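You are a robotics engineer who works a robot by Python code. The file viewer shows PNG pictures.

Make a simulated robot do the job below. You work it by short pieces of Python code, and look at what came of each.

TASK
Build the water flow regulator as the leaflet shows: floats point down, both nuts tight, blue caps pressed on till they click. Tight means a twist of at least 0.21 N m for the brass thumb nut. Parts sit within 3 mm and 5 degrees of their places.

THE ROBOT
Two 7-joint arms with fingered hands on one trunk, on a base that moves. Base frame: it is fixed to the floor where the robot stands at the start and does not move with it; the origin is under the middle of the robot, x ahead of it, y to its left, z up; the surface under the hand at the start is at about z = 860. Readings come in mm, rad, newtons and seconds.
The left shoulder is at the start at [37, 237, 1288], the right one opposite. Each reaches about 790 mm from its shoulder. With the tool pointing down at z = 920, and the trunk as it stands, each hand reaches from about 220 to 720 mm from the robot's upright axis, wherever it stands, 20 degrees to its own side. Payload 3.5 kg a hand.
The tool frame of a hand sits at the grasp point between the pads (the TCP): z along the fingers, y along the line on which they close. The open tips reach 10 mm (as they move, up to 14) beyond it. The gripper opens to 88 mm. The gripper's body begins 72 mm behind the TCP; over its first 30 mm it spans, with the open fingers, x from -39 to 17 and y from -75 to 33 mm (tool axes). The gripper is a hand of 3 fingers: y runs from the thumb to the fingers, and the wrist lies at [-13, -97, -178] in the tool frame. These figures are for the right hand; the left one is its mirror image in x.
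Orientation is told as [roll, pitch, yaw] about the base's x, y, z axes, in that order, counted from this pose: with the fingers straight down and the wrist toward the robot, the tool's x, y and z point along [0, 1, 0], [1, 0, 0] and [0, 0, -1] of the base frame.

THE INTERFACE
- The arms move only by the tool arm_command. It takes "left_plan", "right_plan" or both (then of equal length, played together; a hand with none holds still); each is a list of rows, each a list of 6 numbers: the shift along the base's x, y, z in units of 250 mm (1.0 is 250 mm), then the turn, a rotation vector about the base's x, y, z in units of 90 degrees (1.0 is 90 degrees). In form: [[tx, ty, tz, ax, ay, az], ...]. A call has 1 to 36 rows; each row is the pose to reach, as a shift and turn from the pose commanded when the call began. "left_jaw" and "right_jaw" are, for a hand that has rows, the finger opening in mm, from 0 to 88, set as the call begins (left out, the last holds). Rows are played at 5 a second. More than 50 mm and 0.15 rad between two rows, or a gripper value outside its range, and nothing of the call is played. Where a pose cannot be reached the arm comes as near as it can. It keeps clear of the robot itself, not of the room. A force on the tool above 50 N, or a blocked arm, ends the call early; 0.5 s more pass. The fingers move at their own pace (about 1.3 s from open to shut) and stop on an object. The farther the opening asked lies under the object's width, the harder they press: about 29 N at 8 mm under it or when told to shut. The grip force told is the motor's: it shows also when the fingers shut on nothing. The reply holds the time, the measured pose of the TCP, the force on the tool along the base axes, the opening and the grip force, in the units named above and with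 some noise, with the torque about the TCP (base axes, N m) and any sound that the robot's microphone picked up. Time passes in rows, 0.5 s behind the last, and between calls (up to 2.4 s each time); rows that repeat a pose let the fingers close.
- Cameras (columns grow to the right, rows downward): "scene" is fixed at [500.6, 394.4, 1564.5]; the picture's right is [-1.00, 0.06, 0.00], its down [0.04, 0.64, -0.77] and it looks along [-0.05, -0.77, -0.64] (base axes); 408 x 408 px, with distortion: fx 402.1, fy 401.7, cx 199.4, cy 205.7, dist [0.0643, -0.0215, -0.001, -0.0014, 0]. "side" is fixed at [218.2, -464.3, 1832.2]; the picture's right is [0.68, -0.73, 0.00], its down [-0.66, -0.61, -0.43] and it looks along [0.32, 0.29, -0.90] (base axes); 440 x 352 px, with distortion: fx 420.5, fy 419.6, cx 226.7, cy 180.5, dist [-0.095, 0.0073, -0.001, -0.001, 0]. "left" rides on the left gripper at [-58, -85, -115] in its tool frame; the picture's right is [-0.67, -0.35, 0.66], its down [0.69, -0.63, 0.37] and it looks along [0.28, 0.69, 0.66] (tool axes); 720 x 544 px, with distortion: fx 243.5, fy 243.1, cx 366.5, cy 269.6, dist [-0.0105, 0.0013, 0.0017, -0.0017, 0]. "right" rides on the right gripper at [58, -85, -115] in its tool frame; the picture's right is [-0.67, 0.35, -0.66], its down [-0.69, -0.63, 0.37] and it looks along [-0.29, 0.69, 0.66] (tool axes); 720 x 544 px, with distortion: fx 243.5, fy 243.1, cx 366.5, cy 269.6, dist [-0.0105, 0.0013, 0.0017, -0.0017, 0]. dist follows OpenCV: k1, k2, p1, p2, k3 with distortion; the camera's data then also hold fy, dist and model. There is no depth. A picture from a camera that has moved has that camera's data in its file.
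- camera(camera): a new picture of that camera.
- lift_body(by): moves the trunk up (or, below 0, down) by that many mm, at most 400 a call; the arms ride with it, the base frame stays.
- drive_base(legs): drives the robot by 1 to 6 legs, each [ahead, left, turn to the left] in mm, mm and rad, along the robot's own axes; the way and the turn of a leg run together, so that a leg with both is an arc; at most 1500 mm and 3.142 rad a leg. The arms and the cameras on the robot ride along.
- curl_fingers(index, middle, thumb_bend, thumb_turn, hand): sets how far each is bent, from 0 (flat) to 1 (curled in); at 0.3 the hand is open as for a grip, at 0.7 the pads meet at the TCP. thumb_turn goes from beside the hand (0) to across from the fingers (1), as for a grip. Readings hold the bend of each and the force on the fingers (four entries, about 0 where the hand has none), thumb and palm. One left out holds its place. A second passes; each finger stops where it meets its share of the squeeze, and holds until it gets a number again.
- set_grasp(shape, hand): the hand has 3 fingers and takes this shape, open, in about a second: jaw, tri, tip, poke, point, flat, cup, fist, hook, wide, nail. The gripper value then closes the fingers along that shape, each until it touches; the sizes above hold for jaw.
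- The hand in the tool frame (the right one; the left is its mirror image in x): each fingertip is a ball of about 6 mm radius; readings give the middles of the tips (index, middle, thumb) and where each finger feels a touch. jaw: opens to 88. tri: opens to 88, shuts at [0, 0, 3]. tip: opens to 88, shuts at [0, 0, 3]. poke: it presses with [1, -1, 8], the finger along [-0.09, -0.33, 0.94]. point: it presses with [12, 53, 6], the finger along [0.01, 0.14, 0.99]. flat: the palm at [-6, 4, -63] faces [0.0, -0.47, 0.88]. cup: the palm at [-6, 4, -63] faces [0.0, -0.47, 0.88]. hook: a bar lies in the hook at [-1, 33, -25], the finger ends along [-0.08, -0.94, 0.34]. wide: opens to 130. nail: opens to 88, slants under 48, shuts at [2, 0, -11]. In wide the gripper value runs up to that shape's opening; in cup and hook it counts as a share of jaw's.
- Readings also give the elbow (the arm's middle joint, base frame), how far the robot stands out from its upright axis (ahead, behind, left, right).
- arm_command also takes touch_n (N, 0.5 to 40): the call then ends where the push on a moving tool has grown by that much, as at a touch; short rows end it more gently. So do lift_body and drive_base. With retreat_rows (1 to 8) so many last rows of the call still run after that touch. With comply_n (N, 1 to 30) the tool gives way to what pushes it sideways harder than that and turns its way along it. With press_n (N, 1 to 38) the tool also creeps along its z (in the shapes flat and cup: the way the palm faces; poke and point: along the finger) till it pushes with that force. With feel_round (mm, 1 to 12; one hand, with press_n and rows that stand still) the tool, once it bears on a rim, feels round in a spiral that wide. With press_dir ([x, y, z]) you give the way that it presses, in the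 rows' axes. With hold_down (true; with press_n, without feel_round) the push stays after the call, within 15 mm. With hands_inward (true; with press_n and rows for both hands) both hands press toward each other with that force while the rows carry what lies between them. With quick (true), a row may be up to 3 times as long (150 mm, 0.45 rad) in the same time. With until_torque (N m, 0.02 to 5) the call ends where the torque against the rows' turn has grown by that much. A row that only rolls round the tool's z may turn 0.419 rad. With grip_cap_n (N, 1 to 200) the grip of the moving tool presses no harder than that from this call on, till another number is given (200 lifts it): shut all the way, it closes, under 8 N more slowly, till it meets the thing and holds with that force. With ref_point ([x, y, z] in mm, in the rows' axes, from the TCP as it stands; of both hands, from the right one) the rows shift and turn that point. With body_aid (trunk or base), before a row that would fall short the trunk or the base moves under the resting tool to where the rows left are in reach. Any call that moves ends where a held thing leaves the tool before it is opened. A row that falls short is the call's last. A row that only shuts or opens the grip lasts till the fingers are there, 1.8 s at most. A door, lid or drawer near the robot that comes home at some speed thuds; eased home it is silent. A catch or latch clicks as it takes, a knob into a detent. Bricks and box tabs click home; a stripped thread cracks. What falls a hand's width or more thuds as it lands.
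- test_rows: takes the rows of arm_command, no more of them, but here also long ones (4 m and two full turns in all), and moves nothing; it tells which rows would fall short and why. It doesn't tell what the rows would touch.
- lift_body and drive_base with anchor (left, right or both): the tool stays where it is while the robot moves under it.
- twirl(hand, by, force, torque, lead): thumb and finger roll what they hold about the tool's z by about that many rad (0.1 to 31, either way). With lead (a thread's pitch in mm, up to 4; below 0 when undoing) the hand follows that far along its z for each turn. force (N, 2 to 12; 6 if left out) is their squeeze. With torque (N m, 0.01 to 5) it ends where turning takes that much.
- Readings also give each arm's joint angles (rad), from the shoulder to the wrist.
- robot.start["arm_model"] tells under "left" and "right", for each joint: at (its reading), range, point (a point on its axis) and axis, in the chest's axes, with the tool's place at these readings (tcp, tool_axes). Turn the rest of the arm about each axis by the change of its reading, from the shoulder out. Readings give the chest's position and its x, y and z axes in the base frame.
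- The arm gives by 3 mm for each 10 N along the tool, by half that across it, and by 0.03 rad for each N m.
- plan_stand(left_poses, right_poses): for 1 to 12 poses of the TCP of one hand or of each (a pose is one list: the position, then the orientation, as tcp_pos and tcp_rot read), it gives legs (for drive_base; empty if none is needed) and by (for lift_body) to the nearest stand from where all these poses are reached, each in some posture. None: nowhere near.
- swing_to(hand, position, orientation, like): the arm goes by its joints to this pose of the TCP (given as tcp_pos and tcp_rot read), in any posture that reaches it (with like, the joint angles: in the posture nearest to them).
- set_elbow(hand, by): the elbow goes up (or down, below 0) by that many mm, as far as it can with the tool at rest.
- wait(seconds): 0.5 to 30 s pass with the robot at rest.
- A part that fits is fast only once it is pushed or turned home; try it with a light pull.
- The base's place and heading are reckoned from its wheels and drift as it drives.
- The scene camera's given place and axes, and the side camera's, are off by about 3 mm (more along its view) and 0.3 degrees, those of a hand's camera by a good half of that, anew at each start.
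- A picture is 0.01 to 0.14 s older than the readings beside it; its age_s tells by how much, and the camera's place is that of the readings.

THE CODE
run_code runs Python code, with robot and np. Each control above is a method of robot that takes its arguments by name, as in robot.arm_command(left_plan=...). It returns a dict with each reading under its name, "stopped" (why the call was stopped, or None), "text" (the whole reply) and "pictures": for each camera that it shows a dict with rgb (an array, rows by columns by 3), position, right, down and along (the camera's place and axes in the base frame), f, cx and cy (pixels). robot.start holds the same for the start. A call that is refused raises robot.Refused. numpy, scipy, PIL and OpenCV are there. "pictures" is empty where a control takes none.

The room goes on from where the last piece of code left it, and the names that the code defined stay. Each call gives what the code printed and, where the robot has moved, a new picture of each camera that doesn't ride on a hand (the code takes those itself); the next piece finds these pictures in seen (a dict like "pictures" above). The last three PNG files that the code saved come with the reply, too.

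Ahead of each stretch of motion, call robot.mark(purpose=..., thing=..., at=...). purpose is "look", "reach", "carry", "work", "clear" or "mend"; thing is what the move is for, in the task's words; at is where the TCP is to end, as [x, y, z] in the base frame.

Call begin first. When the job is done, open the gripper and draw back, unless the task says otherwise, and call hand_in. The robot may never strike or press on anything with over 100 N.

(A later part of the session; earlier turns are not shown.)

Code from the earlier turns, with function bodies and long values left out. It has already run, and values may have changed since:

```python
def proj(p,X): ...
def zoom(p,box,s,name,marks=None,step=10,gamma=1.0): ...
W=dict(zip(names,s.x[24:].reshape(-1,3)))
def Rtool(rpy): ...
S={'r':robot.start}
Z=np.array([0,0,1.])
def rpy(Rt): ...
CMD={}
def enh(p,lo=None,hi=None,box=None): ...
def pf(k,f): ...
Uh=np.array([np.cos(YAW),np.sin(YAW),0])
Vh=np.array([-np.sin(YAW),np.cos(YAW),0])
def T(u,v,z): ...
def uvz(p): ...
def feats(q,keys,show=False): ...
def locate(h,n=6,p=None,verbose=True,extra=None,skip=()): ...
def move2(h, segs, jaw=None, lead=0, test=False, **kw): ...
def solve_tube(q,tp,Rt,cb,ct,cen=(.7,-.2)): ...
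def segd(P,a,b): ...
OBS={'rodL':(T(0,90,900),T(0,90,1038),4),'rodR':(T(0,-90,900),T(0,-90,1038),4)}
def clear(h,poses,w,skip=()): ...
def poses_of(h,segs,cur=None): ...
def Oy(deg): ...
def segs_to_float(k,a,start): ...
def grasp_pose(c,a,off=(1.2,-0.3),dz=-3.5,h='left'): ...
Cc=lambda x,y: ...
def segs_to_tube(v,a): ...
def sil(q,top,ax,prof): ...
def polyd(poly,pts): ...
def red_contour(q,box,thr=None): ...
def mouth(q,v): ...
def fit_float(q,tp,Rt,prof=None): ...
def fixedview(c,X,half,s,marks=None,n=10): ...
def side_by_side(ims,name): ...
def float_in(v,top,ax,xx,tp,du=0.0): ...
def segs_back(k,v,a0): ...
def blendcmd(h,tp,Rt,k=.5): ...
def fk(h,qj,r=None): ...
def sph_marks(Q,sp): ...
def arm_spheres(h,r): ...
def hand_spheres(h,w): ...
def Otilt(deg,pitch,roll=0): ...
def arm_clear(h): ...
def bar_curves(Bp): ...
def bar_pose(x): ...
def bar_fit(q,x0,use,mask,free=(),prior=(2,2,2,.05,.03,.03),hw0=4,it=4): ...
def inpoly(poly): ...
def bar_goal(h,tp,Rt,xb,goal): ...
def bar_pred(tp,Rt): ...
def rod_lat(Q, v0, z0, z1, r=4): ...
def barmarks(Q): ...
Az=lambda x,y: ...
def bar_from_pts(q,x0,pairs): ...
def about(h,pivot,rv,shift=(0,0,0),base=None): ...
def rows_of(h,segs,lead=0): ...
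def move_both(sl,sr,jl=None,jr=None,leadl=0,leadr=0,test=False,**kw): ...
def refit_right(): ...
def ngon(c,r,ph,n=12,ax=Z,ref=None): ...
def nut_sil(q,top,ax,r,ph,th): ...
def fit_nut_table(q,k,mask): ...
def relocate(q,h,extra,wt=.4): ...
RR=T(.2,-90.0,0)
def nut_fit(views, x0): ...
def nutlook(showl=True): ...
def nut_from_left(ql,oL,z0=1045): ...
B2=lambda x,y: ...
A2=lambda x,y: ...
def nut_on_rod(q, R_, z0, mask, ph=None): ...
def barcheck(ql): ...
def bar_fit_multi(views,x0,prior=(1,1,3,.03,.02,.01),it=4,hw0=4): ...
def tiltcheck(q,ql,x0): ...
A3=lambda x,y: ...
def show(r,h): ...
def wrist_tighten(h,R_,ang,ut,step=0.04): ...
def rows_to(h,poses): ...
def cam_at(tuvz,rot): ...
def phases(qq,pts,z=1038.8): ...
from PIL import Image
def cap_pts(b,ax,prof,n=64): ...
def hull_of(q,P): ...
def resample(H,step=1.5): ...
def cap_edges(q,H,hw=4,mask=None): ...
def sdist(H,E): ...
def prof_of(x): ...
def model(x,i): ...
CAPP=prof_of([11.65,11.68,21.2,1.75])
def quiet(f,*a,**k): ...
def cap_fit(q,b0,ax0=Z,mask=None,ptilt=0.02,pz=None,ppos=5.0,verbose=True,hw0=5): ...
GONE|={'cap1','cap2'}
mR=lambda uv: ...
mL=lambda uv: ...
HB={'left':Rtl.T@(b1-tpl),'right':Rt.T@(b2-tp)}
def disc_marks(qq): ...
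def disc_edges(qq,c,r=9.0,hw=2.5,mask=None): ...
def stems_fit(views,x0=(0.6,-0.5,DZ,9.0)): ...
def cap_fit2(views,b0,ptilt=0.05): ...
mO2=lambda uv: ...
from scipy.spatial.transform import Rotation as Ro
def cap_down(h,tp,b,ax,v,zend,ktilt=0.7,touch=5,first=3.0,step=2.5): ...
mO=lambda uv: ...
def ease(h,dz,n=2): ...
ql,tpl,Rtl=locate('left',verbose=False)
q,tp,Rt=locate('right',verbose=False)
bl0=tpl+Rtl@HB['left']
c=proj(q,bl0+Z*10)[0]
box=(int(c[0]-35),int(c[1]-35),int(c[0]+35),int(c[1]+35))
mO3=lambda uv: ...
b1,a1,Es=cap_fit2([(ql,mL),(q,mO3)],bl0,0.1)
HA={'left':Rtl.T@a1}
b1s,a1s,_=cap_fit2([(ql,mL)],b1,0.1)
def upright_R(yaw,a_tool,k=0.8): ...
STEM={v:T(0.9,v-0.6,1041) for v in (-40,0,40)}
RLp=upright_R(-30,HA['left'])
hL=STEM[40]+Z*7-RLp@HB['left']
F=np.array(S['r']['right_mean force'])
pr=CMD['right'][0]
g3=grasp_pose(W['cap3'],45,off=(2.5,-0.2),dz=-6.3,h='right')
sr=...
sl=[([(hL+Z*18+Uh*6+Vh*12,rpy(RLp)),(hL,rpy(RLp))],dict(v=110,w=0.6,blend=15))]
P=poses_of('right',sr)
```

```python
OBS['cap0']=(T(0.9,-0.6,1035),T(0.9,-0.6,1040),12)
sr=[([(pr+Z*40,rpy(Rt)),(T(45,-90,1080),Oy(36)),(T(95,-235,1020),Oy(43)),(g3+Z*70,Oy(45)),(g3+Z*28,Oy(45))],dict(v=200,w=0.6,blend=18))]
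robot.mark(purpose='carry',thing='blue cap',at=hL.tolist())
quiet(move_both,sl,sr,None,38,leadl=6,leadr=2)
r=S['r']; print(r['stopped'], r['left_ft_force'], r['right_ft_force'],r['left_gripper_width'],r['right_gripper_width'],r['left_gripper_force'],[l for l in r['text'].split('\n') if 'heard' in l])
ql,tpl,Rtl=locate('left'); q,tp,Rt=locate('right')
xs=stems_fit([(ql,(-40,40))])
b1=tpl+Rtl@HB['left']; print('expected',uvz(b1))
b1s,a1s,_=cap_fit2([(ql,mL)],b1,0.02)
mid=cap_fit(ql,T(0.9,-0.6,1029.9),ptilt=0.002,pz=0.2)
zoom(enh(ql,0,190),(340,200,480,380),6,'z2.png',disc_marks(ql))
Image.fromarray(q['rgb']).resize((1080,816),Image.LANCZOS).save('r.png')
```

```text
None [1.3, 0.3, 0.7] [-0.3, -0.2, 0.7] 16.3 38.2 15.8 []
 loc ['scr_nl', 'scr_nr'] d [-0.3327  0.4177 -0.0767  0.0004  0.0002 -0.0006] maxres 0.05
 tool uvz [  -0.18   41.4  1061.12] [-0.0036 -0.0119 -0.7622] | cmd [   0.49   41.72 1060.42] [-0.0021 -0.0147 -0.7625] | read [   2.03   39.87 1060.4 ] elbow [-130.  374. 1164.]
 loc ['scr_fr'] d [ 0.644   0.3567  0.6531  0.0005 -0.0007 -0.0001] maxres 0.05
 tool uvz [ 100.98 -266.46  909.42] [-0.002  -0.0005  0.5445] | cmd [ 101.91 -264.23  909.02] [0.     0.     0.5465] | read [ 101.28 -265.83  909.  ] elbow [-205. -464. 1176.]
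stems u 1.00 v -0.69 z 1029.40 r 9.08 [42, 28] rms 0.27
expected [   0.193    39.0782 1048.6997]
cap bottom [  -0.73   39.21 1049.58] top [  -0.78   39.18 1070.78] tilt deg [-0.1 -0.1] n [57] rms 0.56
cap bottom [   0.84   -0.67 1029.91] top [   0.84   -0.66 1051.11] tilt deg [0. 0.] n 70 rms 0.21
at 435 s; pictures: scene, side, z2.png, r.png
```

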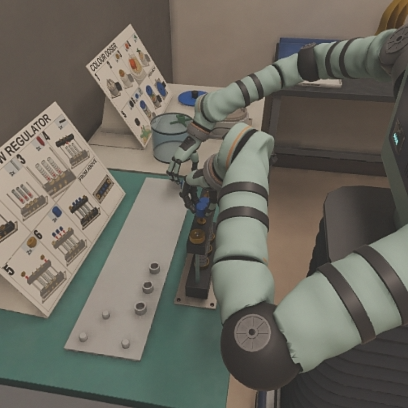

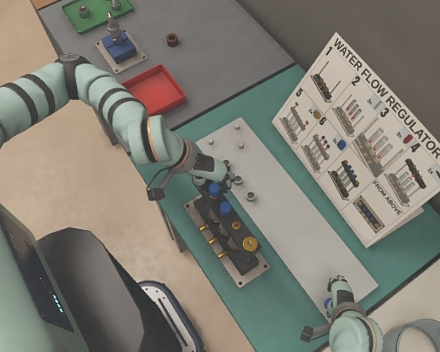

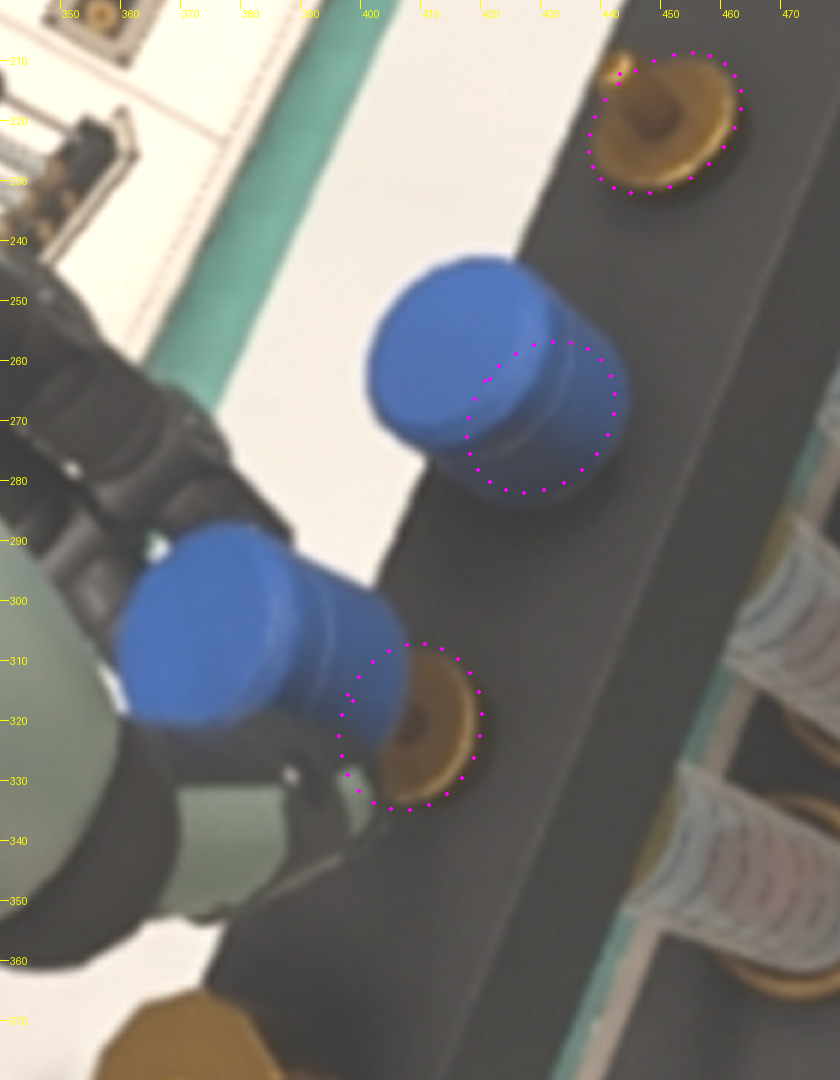

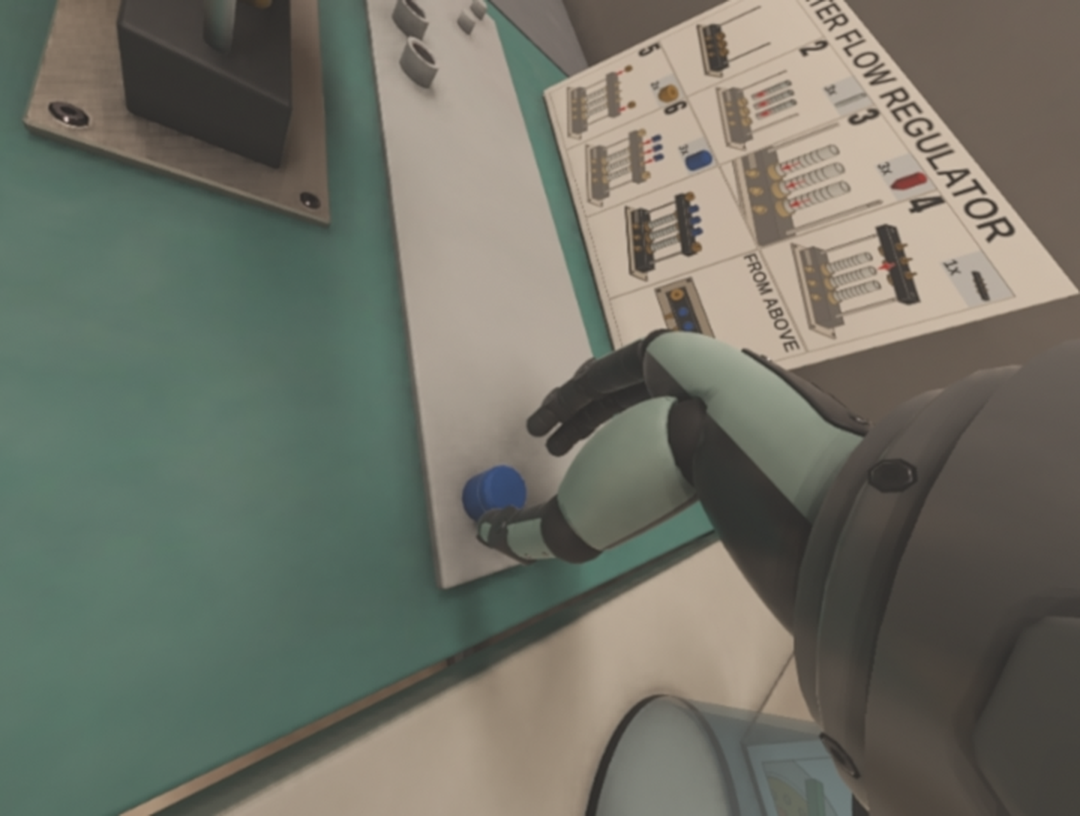

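```python
b3,a3,E3=cap_fit(q,W['cap3']-Z*19.6,ptilt=0.002,pz=0.3,mask=lambda uv:(uv[:,1]<336))
g3=grasp_pose(b3+Z*19.6,45,off=(2.5,-0.2),dz=-6.3,h='right')
dR=g3-(0.8*tp+0.2*CMD['right'][0]); print(uvz(g3),dR)
d=STEM[40]-b1; d[2]=0; drop=b1[2]-1030.6
n=8
zl=np.linspace(2.5,drop,n)
lp=[[*((d-Z*z)/250),0,0,0] for z in zl]
rp=[[*((dR*[1,1,0]*min(1,(i+1)/3)+dR*[0,0,1]*min(1,(i+1)/7))/250),0,0,0] for i in range(n)]
robot.mark(purpose='carry',thing='blue cap',at=(tpl+d-Z*drop).tolist())
r=robot.arm_command(left_plan=lp,right_plan=rp,touch_n=5); S['r']=r
print(r['stopped'], r['left_ft_force'], r['right_ft_force'],[l for l in r['text'].split('\n') if 'heard' in l])
ql,tpl,Rtl=locate('left'); q,tp,Rt=locate('right'); CMD['left']=(tpl,Rtl)
b1=tpl+Rtl@HB['left']; print('expected',uvz(b1))
b3,a3,E3=cap_fit(q,b3,ptilt=0.002,pz=1.5,mask=lambda uv:(uv[:,1]<317)|(uv[:,0]<345)); o3=Rt.T@(b3+Z*10-tp); print(o3)
zoom(enh(ql,0,190),(340,230,460,370),6,'z2.png')
zoom(enh(q,0,200),(300,260,400,360),8,'z1.png',list(E3))
```

```text
cap bottom [ 103.86 -270.38  867.86] top [ 103.86 -270.38  889.06] tilt deg [ 0. -0.] n 52 rms 0.17
[ 102.2309 -268.4679  881.1555] [  0.4568  -2.6358 -28.1854]
None [-1.2, 3.3, 2.7] [0.4, -0.3, -0.7] []
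 loc ['scr_nl', 'scr_nr'] d [ 0.0605  0.4654 -1.3796  0.0007 -0.0006 -0.0002] maxres 0.10
 tool uvz [   1.11   40.55 1043.71] [-0.0022 -0.0111 -0.7624] | cmd [   0.49   41.72 1060.42] [-0.0021 -0.0147 -0.7625] | read [   1.37   38.78 1042.5 ] elbow [-134.  372. 1150.]
 loc [] d [0. 0. 0. 0. 0. 0.] maxres 0.00
 tool uvz [ 103.54 -267.91  881.36] [-0.003   0.0014  0.5455] | cmd [ 101.91 -264.23  909.02] [0.     0.     0.5465] | read [ 103.09 -267.34  882.9 ] elbow [-205. -457. 1159.]
expected [   1.4789   38.2493 1031.2841]
cap bottom [ 103.24 -270.72  868.25] top [ 103.24 -270.72  889.45] tilt deg [-0. -0.] n 62 rms 0.28
[-1.7775 -2.1911  3.11  ]
at 437 s; pictures: scene, side, z2.png, z1.png
```

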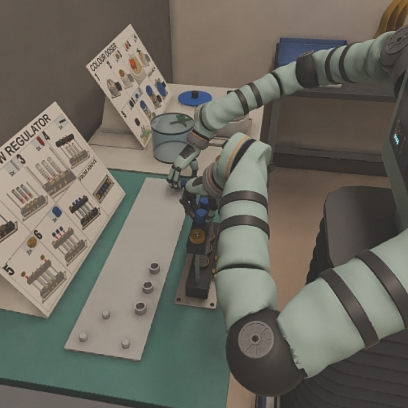

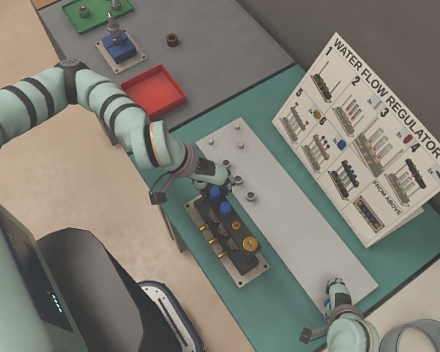

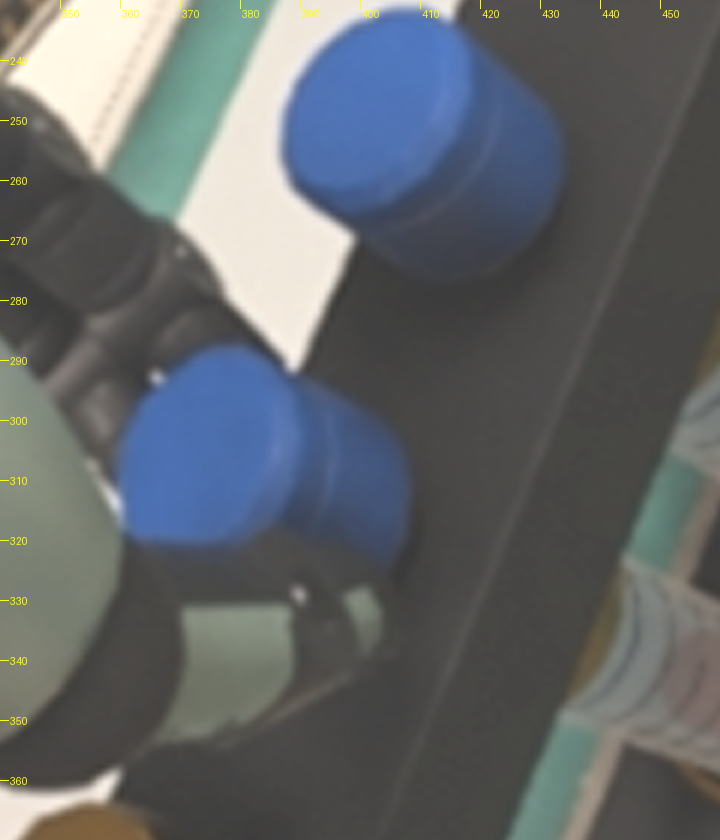

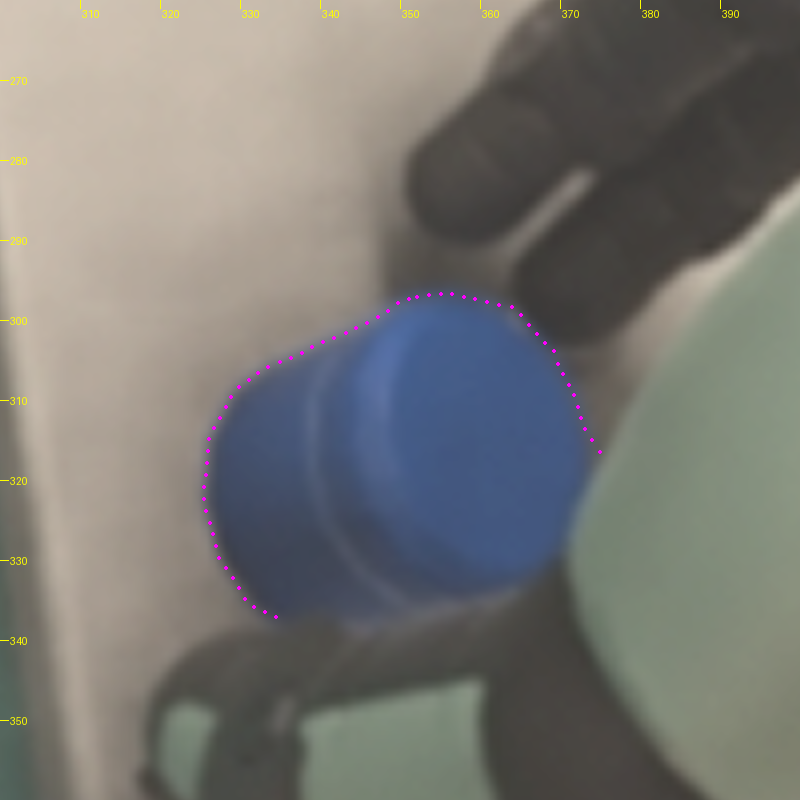

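```python
F=np.array(r['left_ft_force']); dd=F*0.2; dd[2]=0
robot.mark(purpose='work',thing='blue cap',at=(tpl-Z*3).tolist())
r=robot.arm_command(left_plan=[[*(dd/250),0,0,0]]*7,press_n=16,press_dir=[0,0,-1])
S['r']=r; show(r,'left')
ql,tpl,Rtl=locate('left'); CMD['left']=(tpl,Rtl)
b1,a1,E=cap_fit(ql,T(0.9,39.4,1029.9),ptilt=0.02,ppos=0.3,pz=3,mask=mL)
```

```text
time: 439.0
left_tcp_pos: [462.1, -205.1, 1039.0]
left_tcp_rot: [-0.002, -0.018, -0.761]
left_ft_force: [-2.7, 2.2, 14.1]
left_mean force: [-1.65, 2.19, 12.36]
left_ft_torque: [-0.01, 0.07, 0.01]
left_gripper_width: 18.5
left_gripper_force: 16.2
left_shape: jaw
left_bend: [0.64, 0.67, 0.61, 1.0]
left_finger forces: [11.5, 3.0, 0.0, 0.1, 16.9, 0.0]
left_fingertips: [[-5.2, 13.6, 3.1], [9.3, 10.7, 1.4], [0.3, -15.6, 2.3]]
left_touch: [[-5.4, 10.9, 3.5], [6.4, 7.4, 0.7], [-1.1, -11.6, 1.8]]
left joints allow a turn about the tool's z of: [2.793, -0.873]
heard: snap
stops so far: 1, the hardest at 67 N
 loc ['scr_nl', 'scr_nr'] d [-0.2213  0.1597 -1.4094 -0.0001 -0.0006 -0.0008] maxres 0.14
 tool uvz [   0.79   41.1  1040.13] [-0.0045 -0.0174 -0.7615] | cmd [   1.11   40.55 1043.71] [-0.0022 -0.0111 -0.7624] | read [   2.12   39.89 1039.  ] elbow [-135.  375. 1150.]
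cap bottom [   0.78   39.55 1029.9 ] top [   0.65   39.4  1051.1 ] tilt deg [-0.4 -0.4] n 57 rms 0.33
at 439 s; pictures: scene, side
```

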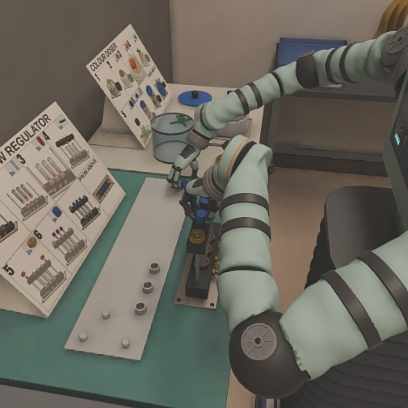

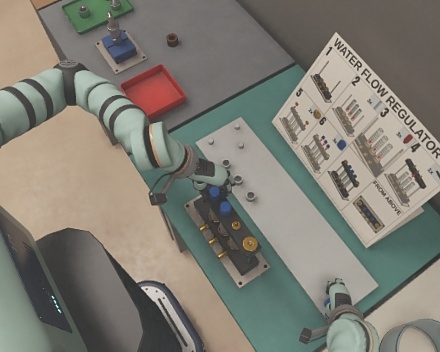

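```python
dr=Rt@np.array([(o3[0]+2.5)*0.5,(o3[1]+0.2)*0.5,0]); dr[2]=0
dz=7.0
lp=[[0,0,dz*k/250,0,0,0] for k in (0.35,0.7,0.9,1,1,1)]
r=robot.arm_command(left_plan=lp,right_plan=[[*(dr/250),0,0,0]]*6,right_jaw=12,grip_cap_n=16); S['r']=r
GONE.add('cap3')
print(r['stopped'],r['left_mean force'],r['left_ft_force'],[l for l in r['text'].split('\n') if 'heard' in l]); show(r,'right')
Fz=r['left_mean force'][2]
if Fz>-1.5 and 'heard' not in r['text']:
    r=ease('left',min(2.5,(Fz+2.3)/1.9),2)
ql,tpl,Rtl=locate('left'); CMD['left']=(tpl,Rtl)
b1,a1,E=cap_fit(ql,T(0.9,39.4,1029.9),ptilt=0.02,ppos=0.3,pz=3,mask=mL)
q,tp,Rt=locate('right')
b3,a3,E3=cap_fit(q,tp+Rt@np.array([-3,0,12.7]),ptilt=0.05,pz=1,mask=mR); print(Rt.T@(b3-tp))
zoom(enh(q,0,200),(300,260,400,360),8,'z1.png',list(E3))
```

```text
None [-0.8, 1.31, 3.8] [-0.8, 0.3, 3.2] []
time: 440.3
right_tcp_pos: [485.9, -528.3, 882.6]
right_tcp_rot: [-0.003, -0.001, 0.545]
right_ft_force: [-0.4, -0.1, -0.2]
right_mean force: [-0.14, -0.08, -0.06]
right_ft_torque: [-0.04, -0.02, -0.01]
right_gripper_width: 18.4
right_gripper_force: 11.4
right_shape: jaw
right_bend: [0.63, 0.61, 0.62, 1.0]
right_finger forces: [5.3, 4.0, 0.0, 0.1, 8.3, 0.0]
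right_fingertips: [[4.3, 14.5, 3.8], [-9.0, 15.9, 3.5], [-0.6, -13.3, 2.1]]
right_touch: [[3.8, 10.9, 3.7], [-6.9, 11.5, 1.1], [-1.5, -9.5, 2.9]]
right joints allow a turn about the tool's z of: [2.967, -1.222]
stops so far: 1, the hardest at 67 N
left up 2.5 z 1041.7 F [-0.6, 2.5, -3.4] mean [-0.53, 2.21, -3.4] []
 loc ['scr_nl', 'scr_nr'] d [-0.9119  0.0213 -1.2243  0.0005  0.0004  0.0005] maxres 0.21
 tool uvz [   0.63   40.63 1042.29] [-0.0027 -0.0111 -0.7618] | cmd [   0.79   41.1  1040.13] [-0.0045 -0.0174 -0.7615] | read [   1.94   37.69 1041.7 ] elbow [-136.  373. 1152.]
cap bottom [   0.82   39.25 1029.86] top [   0.71   39.   1051.06] tilt deg [-0.3 -0.7] n 56 rms 0.75
 loc [] d [0. 0. 0. 0. 0. 0.] maxres 0.00
 tool uvz [ 101.31 -269.16  882.31] [-0.003   0.0031  0.5467] | cmd [ 101.91 -264.23  909.02] [0.     0.     0.5465] | read [ 102.04 -268.11  882.6 ] elbow [-207. -457. 1164.]
cap bottom [ 103.67 -271.08  870.08] top [ 103.34 -270.64  891.27] tilt deg [-0.9  1.2] n 44 rms 0.19
[-2.9885  0.3481 12.247 ]
at 441 s; pictures: scene, side, z1.png
```

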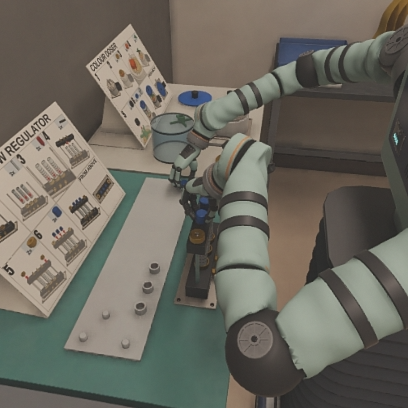

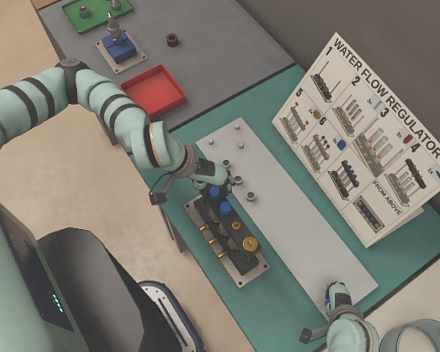

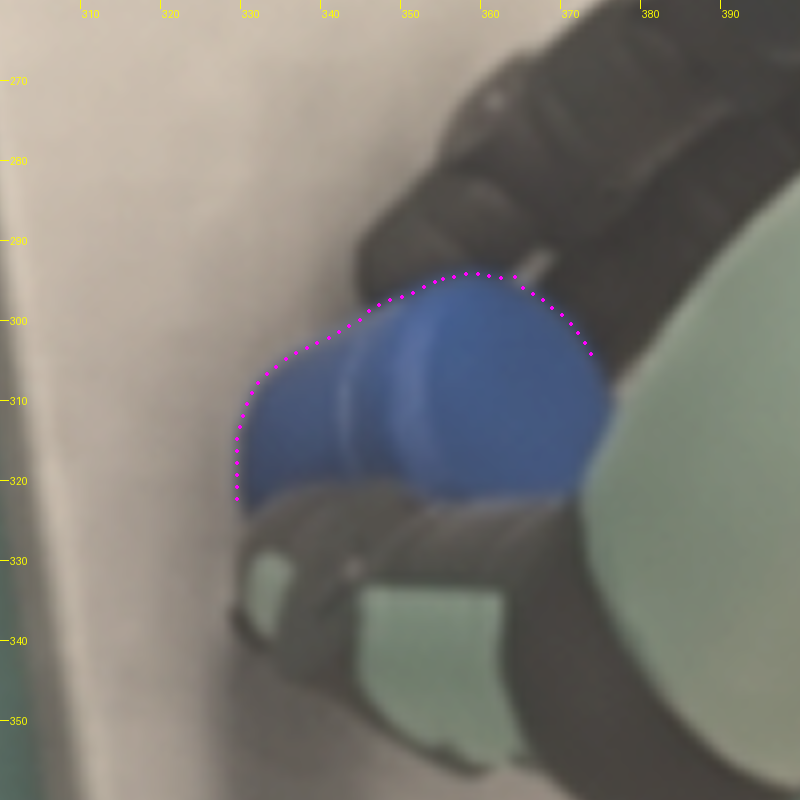

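```python
OBS['cap40']=(T(0.9,39.4,1035),T(0.9,39.4,1040),12)
CMD['right']=(T(102,-268.7,881.8),Rt)
HB['right']=np.array([-3.2,0.0,12.7])
RRp=upright_R(30,np.array([-0.015,0.03,-1.0]),1.0); hR=STEM[-40]+Z*7-RRp@HB['right']
F=np.array(S['r']['left_mean force']); CMD['left']=(tpl-F*np.array([.15,.15,.3]),Rtl)
pl=CMD['left'][0]; pr=CMD['right'][0]
sl=[([(pl+Z*42,rpy(Rtl)),(T(20,170,1110),Oy(-48))],dict(v=170,w=0.6,blend=18))]
sr=[([(pr+Z*45,Oy(45)),(T(85,-215,1035),Oy(42)),(T(28,-80,1084),Oy(32)),(hR+Z*12,rpy(RRp)),(hR,rpy(RRp))],dict(v=190,w=0.6,blend=25))]
cl=clear('left',poses_of('left',sl),36); cr=clear('right',poses_of('right',sr),24); print(cl); print(cr)
print(min(np.linalg.norm((p-Z*12.7)-np.array([RR[0],RR[1],1038])) for p,_ in poses_of('right',sr)))
move_both(sl,sr,36,None,leadl=2,leadr=0,test=True)
```

```text
{'rodL': (30.9, 0, 8), 'rodR': (102.7, 0, 15), 'tube-40': (62.1, 0, 13), 'tube0': (36.7, 0, 13), 'tube40': (32.6, 0, 8), 'bar': (7.9, 0, 8), 'stem-40': (55.9, 0, 13), 'stem0': (19.9, 0, 13), 'stem40': (11.8, 0, 8), 'nutL': (20.4, 0, 8), 'cap0': (11.6, 0, 13), 'cap40': (4.6, 0, 8)}
{'rodL': (105.5, 39, 15), 'rodR': (30.1, 33, 8), 'tube-40': (45.6, 39, 8), 'tube0': (49.7, 39, 13), 'tube40': (71.8, 39, 13), 'bar': (20.6, 39, 13), 'stem-40': (15.0, 39, 8), 'stem0': (22.9, 39, 13), 'stem40': (57.6, 39, 13), 'nutL': (95.6, 39, 13), 'cap0': (13.0, 39, 13), 'cap40': (48.4, 39, 13)}
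41.287333236049484
12 every row is in reach
left fingertips at the last pose, as now bent (base frame): [[514.0, -99.0, 1106.0], [525.0, -91.0, 1107.0], [504.0, -71.0, 1106.0]]
right fingertips at the last pose, as now bent (base frame): [[453.0, -271.0, 1057.0], [458.0, -284.0, 1058.0], [428.0, -283.0, 1058.0]]
at 441 s; pictures: scene, side
```

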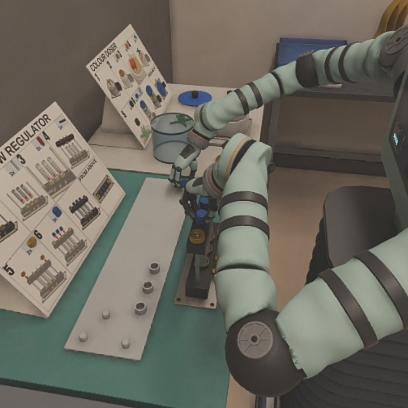

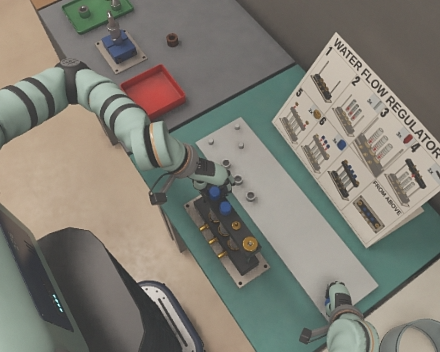

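```python
robot.mark(purpose='carry',thing='blue cap',at=hR.tolist())
quiet(move_both,sl,sr,36,None,leadl=3,leadr=0)
r=S['r']; print(r['stopped'], r['left_ft_force'], r['right_ft_force'],r['left_gripper_width'],r['right_gripper_width'],r['right_gripper_force'],[l for l in r['text'].split('\n') if 'heard' in l])
ql,tpl,Rtl=locate('left'); q,tp,Rt=locate('right')
for qq in (ql,q):
    for v in (0,40): cap_fit(qq,T(0.9,v-0.6,1029.9),ptilt=0.002,pz=0.2)
stems_fit([(q,(-40,))])
b3=tp+Rt@HB['right']; print('expected',uvz(b3), r['right_touch'])
c=proj(ql,b3+Z*5)[0]; box=(int(c[0]-35),int(c[1]-30),int(c[0]+35),int(c[1]+50))
zoom(enh(ql,0,190),box,10,'z2.png',list(resample(hull_of(ql,cap_pts(b3,Z,CAPP)))[0]))
zoom(enh(q,0,190),(260,200,400,370),5,'z1.png',disc_marks(q))
```

```text
None [0.8, -0.1, 0.2] [-0.5, -0.4, 0.0] 36.1 16.1 11.0 []
 loc ['scr_nl', 'scr_fl', 'scr_nr'] d [-0.5837  0.3195 -0.173  -0.0004  0.0002 -0.0008] maxres 0.14
 tool uvz [  19.7   170.14 1108.75] [-0.0021 -0.0035 -1.0744] | cmd [  20.  170. 1110.] [ 0.      0.     -1.0766] | read [  21.03  168.52 1107.8 ] elbow [-199.  472. 1205.]
 loc ['scr_nl', 'scr_nr'] d [ 0.6555 -0.6982  1.9648 -0.0027 -0.0007  0.001 ] maxres 0.17
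 tool uvz [  -1.14  -36.02 1058.72] [-0.0133 -0.0376  0.2877] | cmd [  -1.12  -37.85 1060.64] [-0.015  -0.03    0.2849] | read [  -1.66  -35.86 1057.7 ] elbow [-113. -385. 1226.]
cap bottom [   0.72   -0.43 1029.95] top [   0.72   -0.43 1051.15] tilt deg [0. 0.] n 57 rms 0.58
cap bottom [   0.74   39.73 1029.97] top [   0.74   39.73 1051.17] tilt deg [ 0. -0.] n 61 rms 0.50
cap bottom [   0.83   -0.85 1029.92] top [   0.83   -0.87 1051.12] tilt deg [ 0. -0.] n 75 rms 0.23
cap bottom [   0.97   39.2  1029.99] top [   0.97   39.19 1051.19] tilt deg [ 0. -0.] n 87 rms 0.26
stems u 0.51 v -0.72 z 1029.60 r 9.05 [22] rms 0.09
expected [   0.966   -38.6924 1046.0738] [[4.2, 10.0, 2.9], [-7.7, 11.6, 3.4], [-1.0, -10.3, 2.2]]
at 445 s; pictures: scene, side, z2.png, z1.png
```

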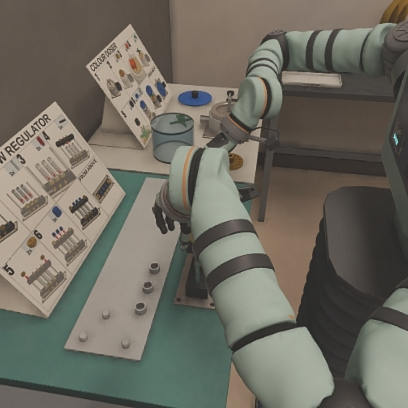

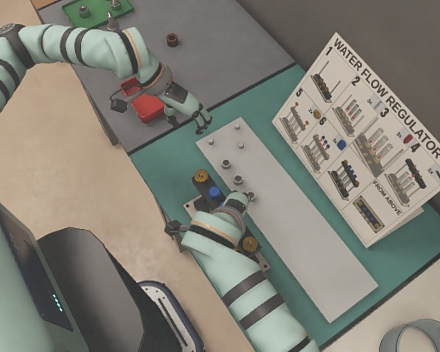

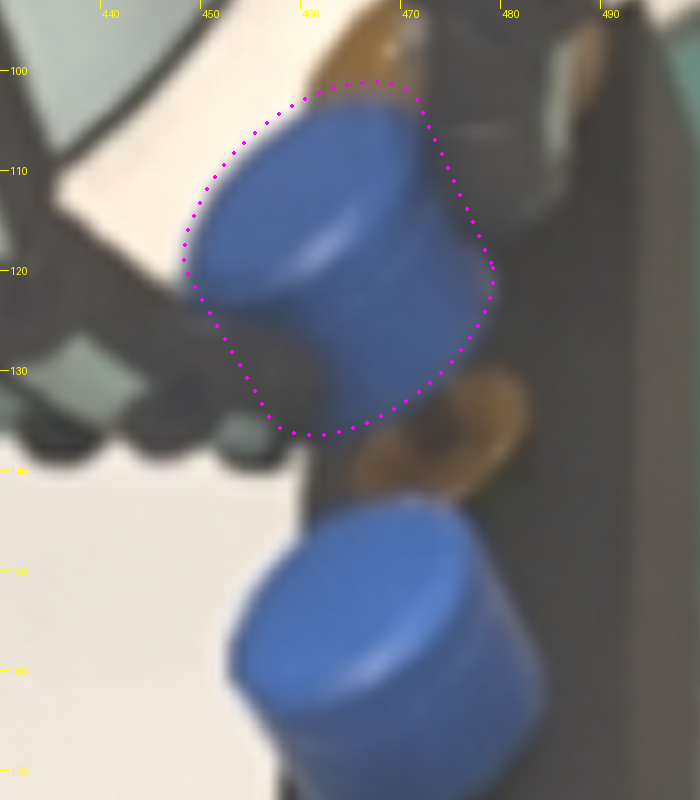

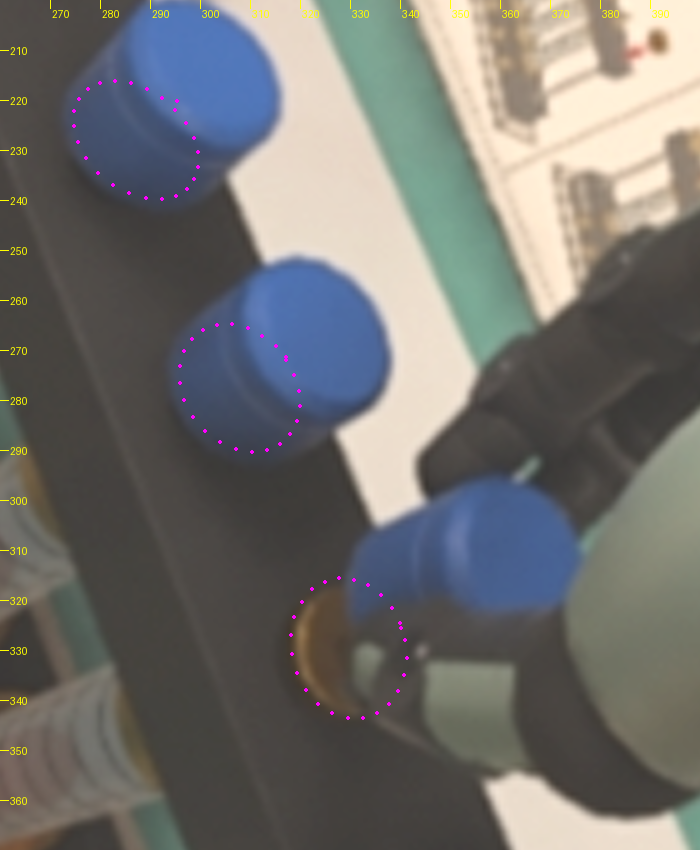

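```python
mO4=lambda uv:~(((uv[:,0]<464)&(uv[:,1]>121))|((uv[:,0]>471)&(uv[:,1]<118)))
b3,a3,Es=cap_fit2([(q,mR),(ql,mO4)],b3,0.05)
HB['right']=Rt.T@(b3-tp); print(HB['right'])
STEM[-40]=T(0.75,-40.75,1041)
d=STEM[-40]-b3; d[2]=0; drop=b3[2]-1030.6
print(d,drop)
assert np.linalg.norm(d)<4 and 12<drop<20
zs=[1.0]+list(np.linspace(3,drop,6))
robot.mark(purpose='carry',thing='blue cap',at=(tp+d-Z*drop).tolist())
r=robot.arm_command(right_plan=[[*((d-Z*z)/250),0,0,0] for z in zs],touch_n=5,right_jaw=8,grip_cap_n=16)
S['r']=r; show(r,'right')
ql,tpl,Rtl=locate('left',verbose=False); q,tp,Rt=locate('right'); CMD['right']=(tp,Rt)
b3=tp+Rt@HB['right']; print('expected',uvz(b3))
zoom(enh(ql,0,190),(435,95,505,175),10,'z2.png',list(resample(hull_of(ql,cap_pts(b3,Z,CAPP)))[0]))
zoom(enh(q,0,190),(290,240,400,370),6,'z1.png')
```

```text
cap bottom [   1.06  -38.52 1045.06] top [   2.32  -38.7  1066.22] tilt deg [ 3.4 -0.5] n [44, 40] rms 0.38
[-3.0881  0.1277 13.7202]
[-0.828  -2.0894  0.    ] 14.457674471802648
time: 446.6
right_tcp_pos: [439.4, -282.1, 1044.9]
right_tcp_rot: [-0.015, -0.036, 0.288]
right_ft_force: [-0.3, 0.1, -0.8]
right_ft_torque: [0.0, 0.0, -0.02]
right_gripper_width: 16.1
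right_gripper_force: 11.1
right_shape: jaw
right_bend: [0.64, 0.62, 0.64, 1.0]
right_finger forces: [5.0, 5.6, 0.0, 0.1, 9.3, 0.0]
right_fingertips: [[4.9, 13.0, 3.0], [-9.2, 15.4, 2.8], [-0.6, -13.3, 2.1]]
right_touch: [[4.3, 10.3, 3.0], [-8.0, 12.2, 2.6], [-1.2, -10.3, 2.1]]
right joints allow a turn about the tool's z of: [0.873, -2.793]
stops so far: 1, the hardest at 67 N
 loc ['scr_nl', 'scr_nr'] d [-0.3596 -1.2773  0.7497 -0.0024  0.0003  0.0002] maxres 0.16
 tool uvz [  -0.8   -38.24 1045.42] [-0.0122 -0.0349  0.2886] | cmd [  -1.12  -37.85 1060.64] [-0.015  -0.03    0.2849] | read [  -1.71  -40.29 1044.9 ] elbow [-118. -388. 1220.]
expected [   1.3639  -40.7533 1031.7538]
at 447 s; pictures: scene, side, z2.png, z1.png
```

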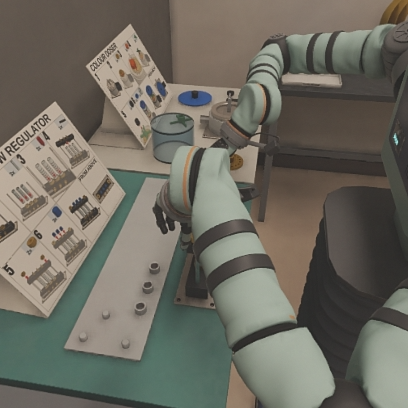

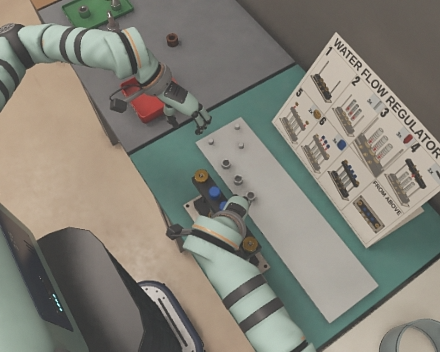

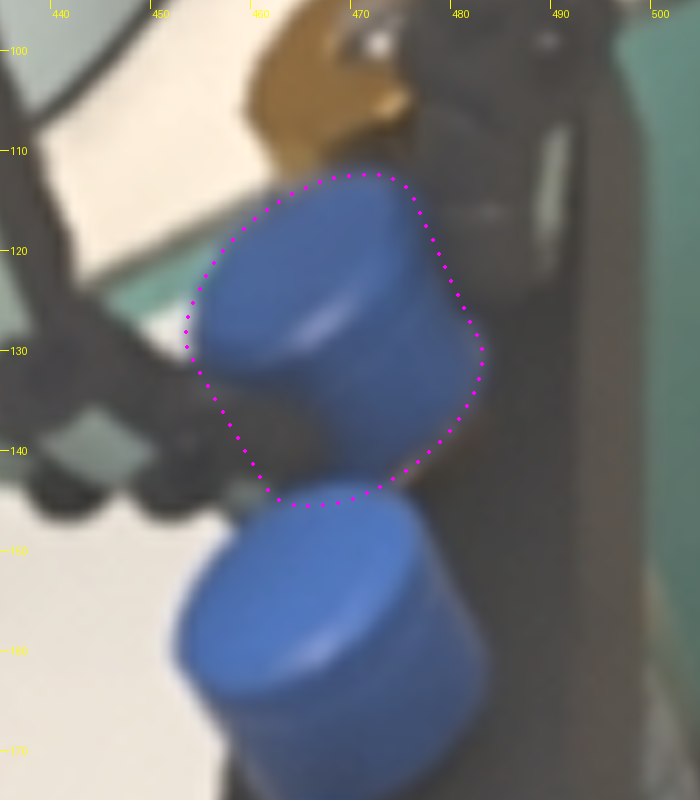

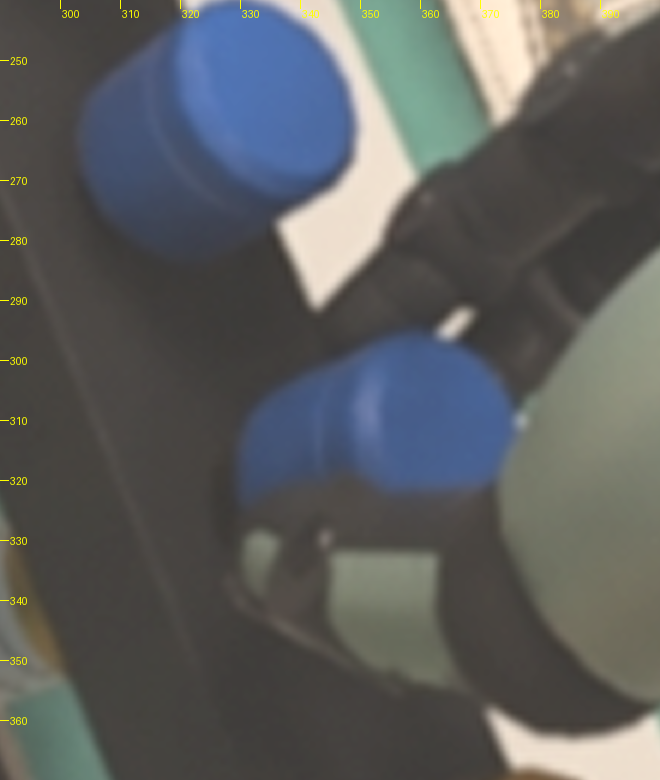

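```python
robot.mark(purpose='work',thing='blue cap',at=(tp-Z*4).tolist())
r=robot.arm_command(right_plan=[[0]*6]*7,press_n=14,press_dir=[0,0,-1])
S['r']=r; show(r,'right')
ql,tpl,Rtl=locate('left',verbose=False); q,tp,Rt=locate('right'); CMD['right']=(tp,Rt)
b3,a3,E=cap_fit(q,T(0.8,-40.7,1029.9),ptilt=0.02,ppos=0.3,pz=3,mask=mR)
zoom(enh(q,0,190),(290,240,400,370),6,'z1.png')
```

```text
time: 448.3
right_tcp_pos: [439.1, -280.1, 1041.0]
right_tcp_rot: [-0.016, -0.04, 0.288]
right_ft_force: [-1.3, 0.9, 13.4]
right_mean force: [-0.8, 0.58, 9.95]
right_ft_torque: [-0.01, 0.0, -0.02]
right_gripper_width: 17.3
right_gripper_force: 16.1
right_shape: jaw
right_bend: [0.65, 0.63, 0.63, 1.0]
right_finger forces: [9.5, 7.9, 0.0, 0.1, 16.2, 0.0]
right_fingertips: [[4.7, 13.0, 2.9], [-9.2, 15.4, 2.8], [-0.6, -13.3, 2.1]]
right_touch: [[2.9, 9.7, 2.0], [-7.9, 12.0, 1.1], [-1.7, -8.9, 1.7]]
right joints allow a turn about the tool's z of: [0.873, -5.236]
heard: snap
stops so far: 1, the hardest at 67 N
 loc ['scr_nl', 'scr_nr'] d [ 0.3789 -1.1918  1.9321 -0.0028 -0.0005  0.0005] maxres 0.14
 tool uvz [  -1.48  -37.66 1040.6 ] [-0.0135 -0.0413  0.2889] | cmd [  -0.8   -38.24 1045.42] [-0.0122 -0.0349  0.2886] | read [  -2.48  -38.42 1041.  ] elbow [-120. -385. 1214.]
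cap bottom [   0.83  -40.74 1030.06] top [   0.79  -41.28 1051.26] tilt deg [-0.1 -1.5] n 37 rms 0.23
at 448 s; pictures: scene, side, z1.png
```

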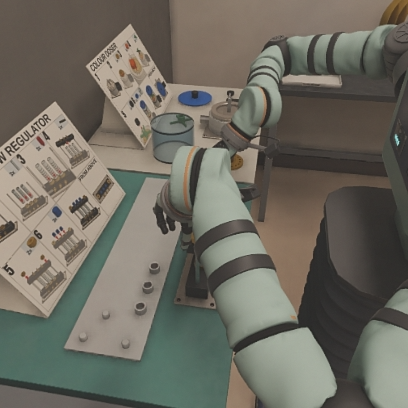

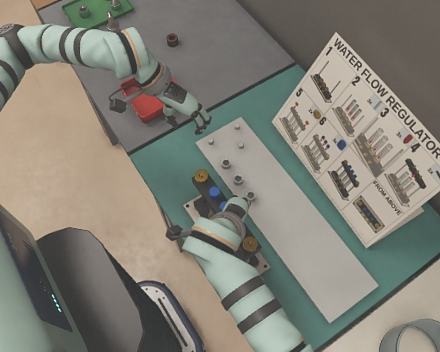

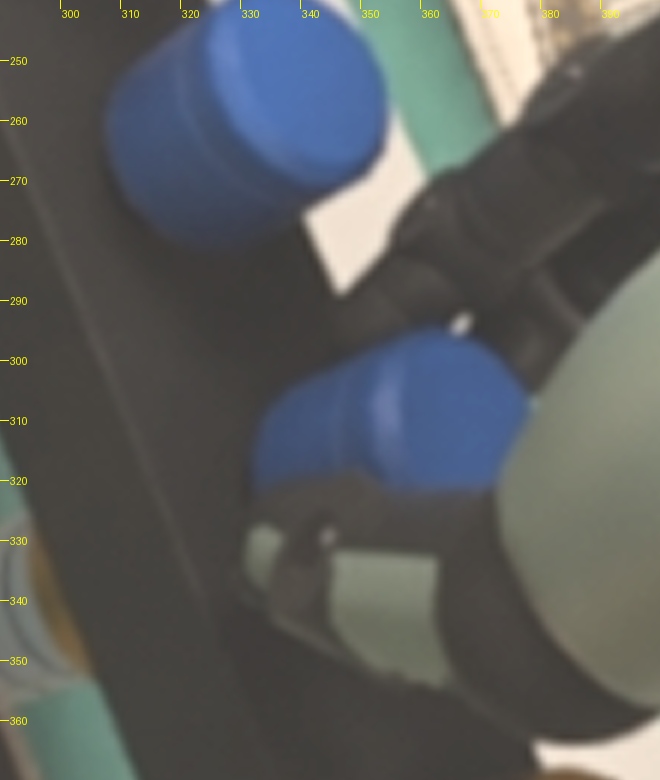

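```python
r=ease('right',6.8,4)
Fz=r['right_mean force'][2]
if Fz>-1.5 and 'heard' not in r['text']:
    r=ease('right',min(2.6,(Fz+2.2)/2.2),2)
ql,tpl,Rtl=locate('left',verbose=False); q,tp,Rt=locate('right'); CMD['right']=(tp,Rt)
b3,a3,E=cap_fit(q,T(0.8,-40.7,1029.9),ptilt=0.02,ppos=0.3,pz=3,mask=mR)
```

```text
right up 6.8 z 1041.1 F [-0.6, 2.0, 2.0] mean [-0.62, 1.62, 1.42] []
right up 1.6454545454545453 z 1041.4 F [-1.3, 2.0, -1.5] mean [-0.89, 2.29, -1.06] []
 loc ['scr_nl', 'scr_nr'] d [ 0.6674 -0.8879  0.7447 -0.0021 -0.0005  0.0007] maxres 0.15
 tool uvz [  -1.4   -37.92 1042.09] [-0.0124 -0.0362  0.2888] | cmd [  -1.48  -37.66 1040.6 ] [-0.0135 -0.0413  0.2889] | read [  -3.37  -38.12 1041.4 ] elbow [-122. -387. 1216.]
cap bottom [   0.79  -40.65 1030.06] top [   0.76  -41.2  1051.25] tilt deg [-0.1 -1.5] n 41 rms 0.24
at 451 s; pictures: scene, side
```

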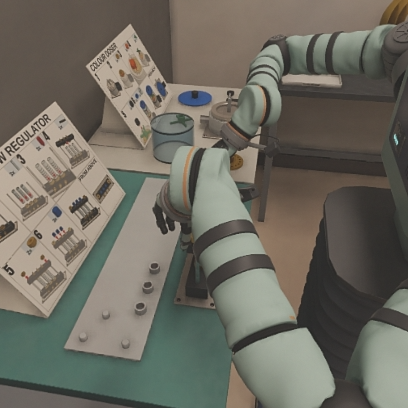

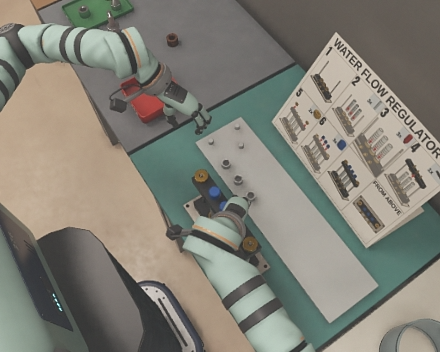

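```python
r=ease('right',0.8,1)
if 'heard' not in r['text'] and r['right_mean force'][2]<-1.2:
    F=np.array(r['right_mean force']); CMD['right']=(tp+Z*0.3-F*np.array([.15,.15,.3]),Rt)
    pr=CMD['right'][0]
    sr=[([(pr+Z*44,rpy(Rt)),(T(10,-190,1115),Oy(48))],dict(v=170,w=0.6,blend=18))]
    print(clear('right',poses_of('right',sr),36))
    robot.mark(purpose='clear',thing='blue cap',at=T(10,-190,1115).tolist())
    quiet(move2,'right',sr,jaw=36,lead=3)
    r=S['r']; print(r['stopped'], r['right_ft_force'],r['right_gripper_width'],[l for l in r['text'].split('\n') if 'heard' in l])
ql,tpl,Rtl=locate('left'); q,tp,Rt=locate('right')
Image.fromarray(q['rgb']).resize((1440,1088),Image.LANCZOS).save('r.png')
Image.fromarray(ql['rgb']).resize((1440,1088),Image.LANCZOS).save('l.png')
```

```text
right up 0.8 z 1041.5 F [-0.6, 1.2, -1.4] mean [-1.08, 2.02, -1.89] []
{'rodL': (100.1, 0, 15), 'rodR': (33.5, 0, 8), 'tube-40': (32.1, 0, 8), 'tube0': (35.5, 0, 13), 'tube40': (60.1, 0, 13), 'bar': (7.3, 0, 13), 'stem-40': (12.3, 0, 8), 'stem0': (17.0, 0, 13), 'stem40': (53.2, 0, 13), 'nutL': (89.8, 0, 15), 'cap0': (7.8, 0, 13), 'cap40': (43.9, 0, 15)}
None [0.8, 0.1, 1.4] 36.2 []
 loc ['scr_nl', 'scr_fl', 'scr_nr'] d [-0.1594  1.268  -0.3503  0.0005 -0.0003 -0.0012] maxres 0.12
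 tool uvz [  18.74  169.29 1109.68] [ 0.0006 -0.0021 -1.0743] | cmd [  20.  170. 1110.] [ 0.      0.     -1.0766] | read [  20.66  167.5  1107.9 ] elbow [-196.  477. 1205.]
 loc ['scr_nl', 'scr_fr'] d [ 1.2924  0.0194  0.5349  0.0001 -0.0024  0.    ] maxres 0.11
 tool uvz [  10.34 -189.56 1116.43] [-0.004   0.0034  0.5931] | cmd [  10. -190. 1115.] [0.     0.     0.5989] | read [  10.13 -190.35 1116.5 ] elbow [-222. -499. 1291.]
at 456 s; pictures: scene, side, r.png, l.png
```

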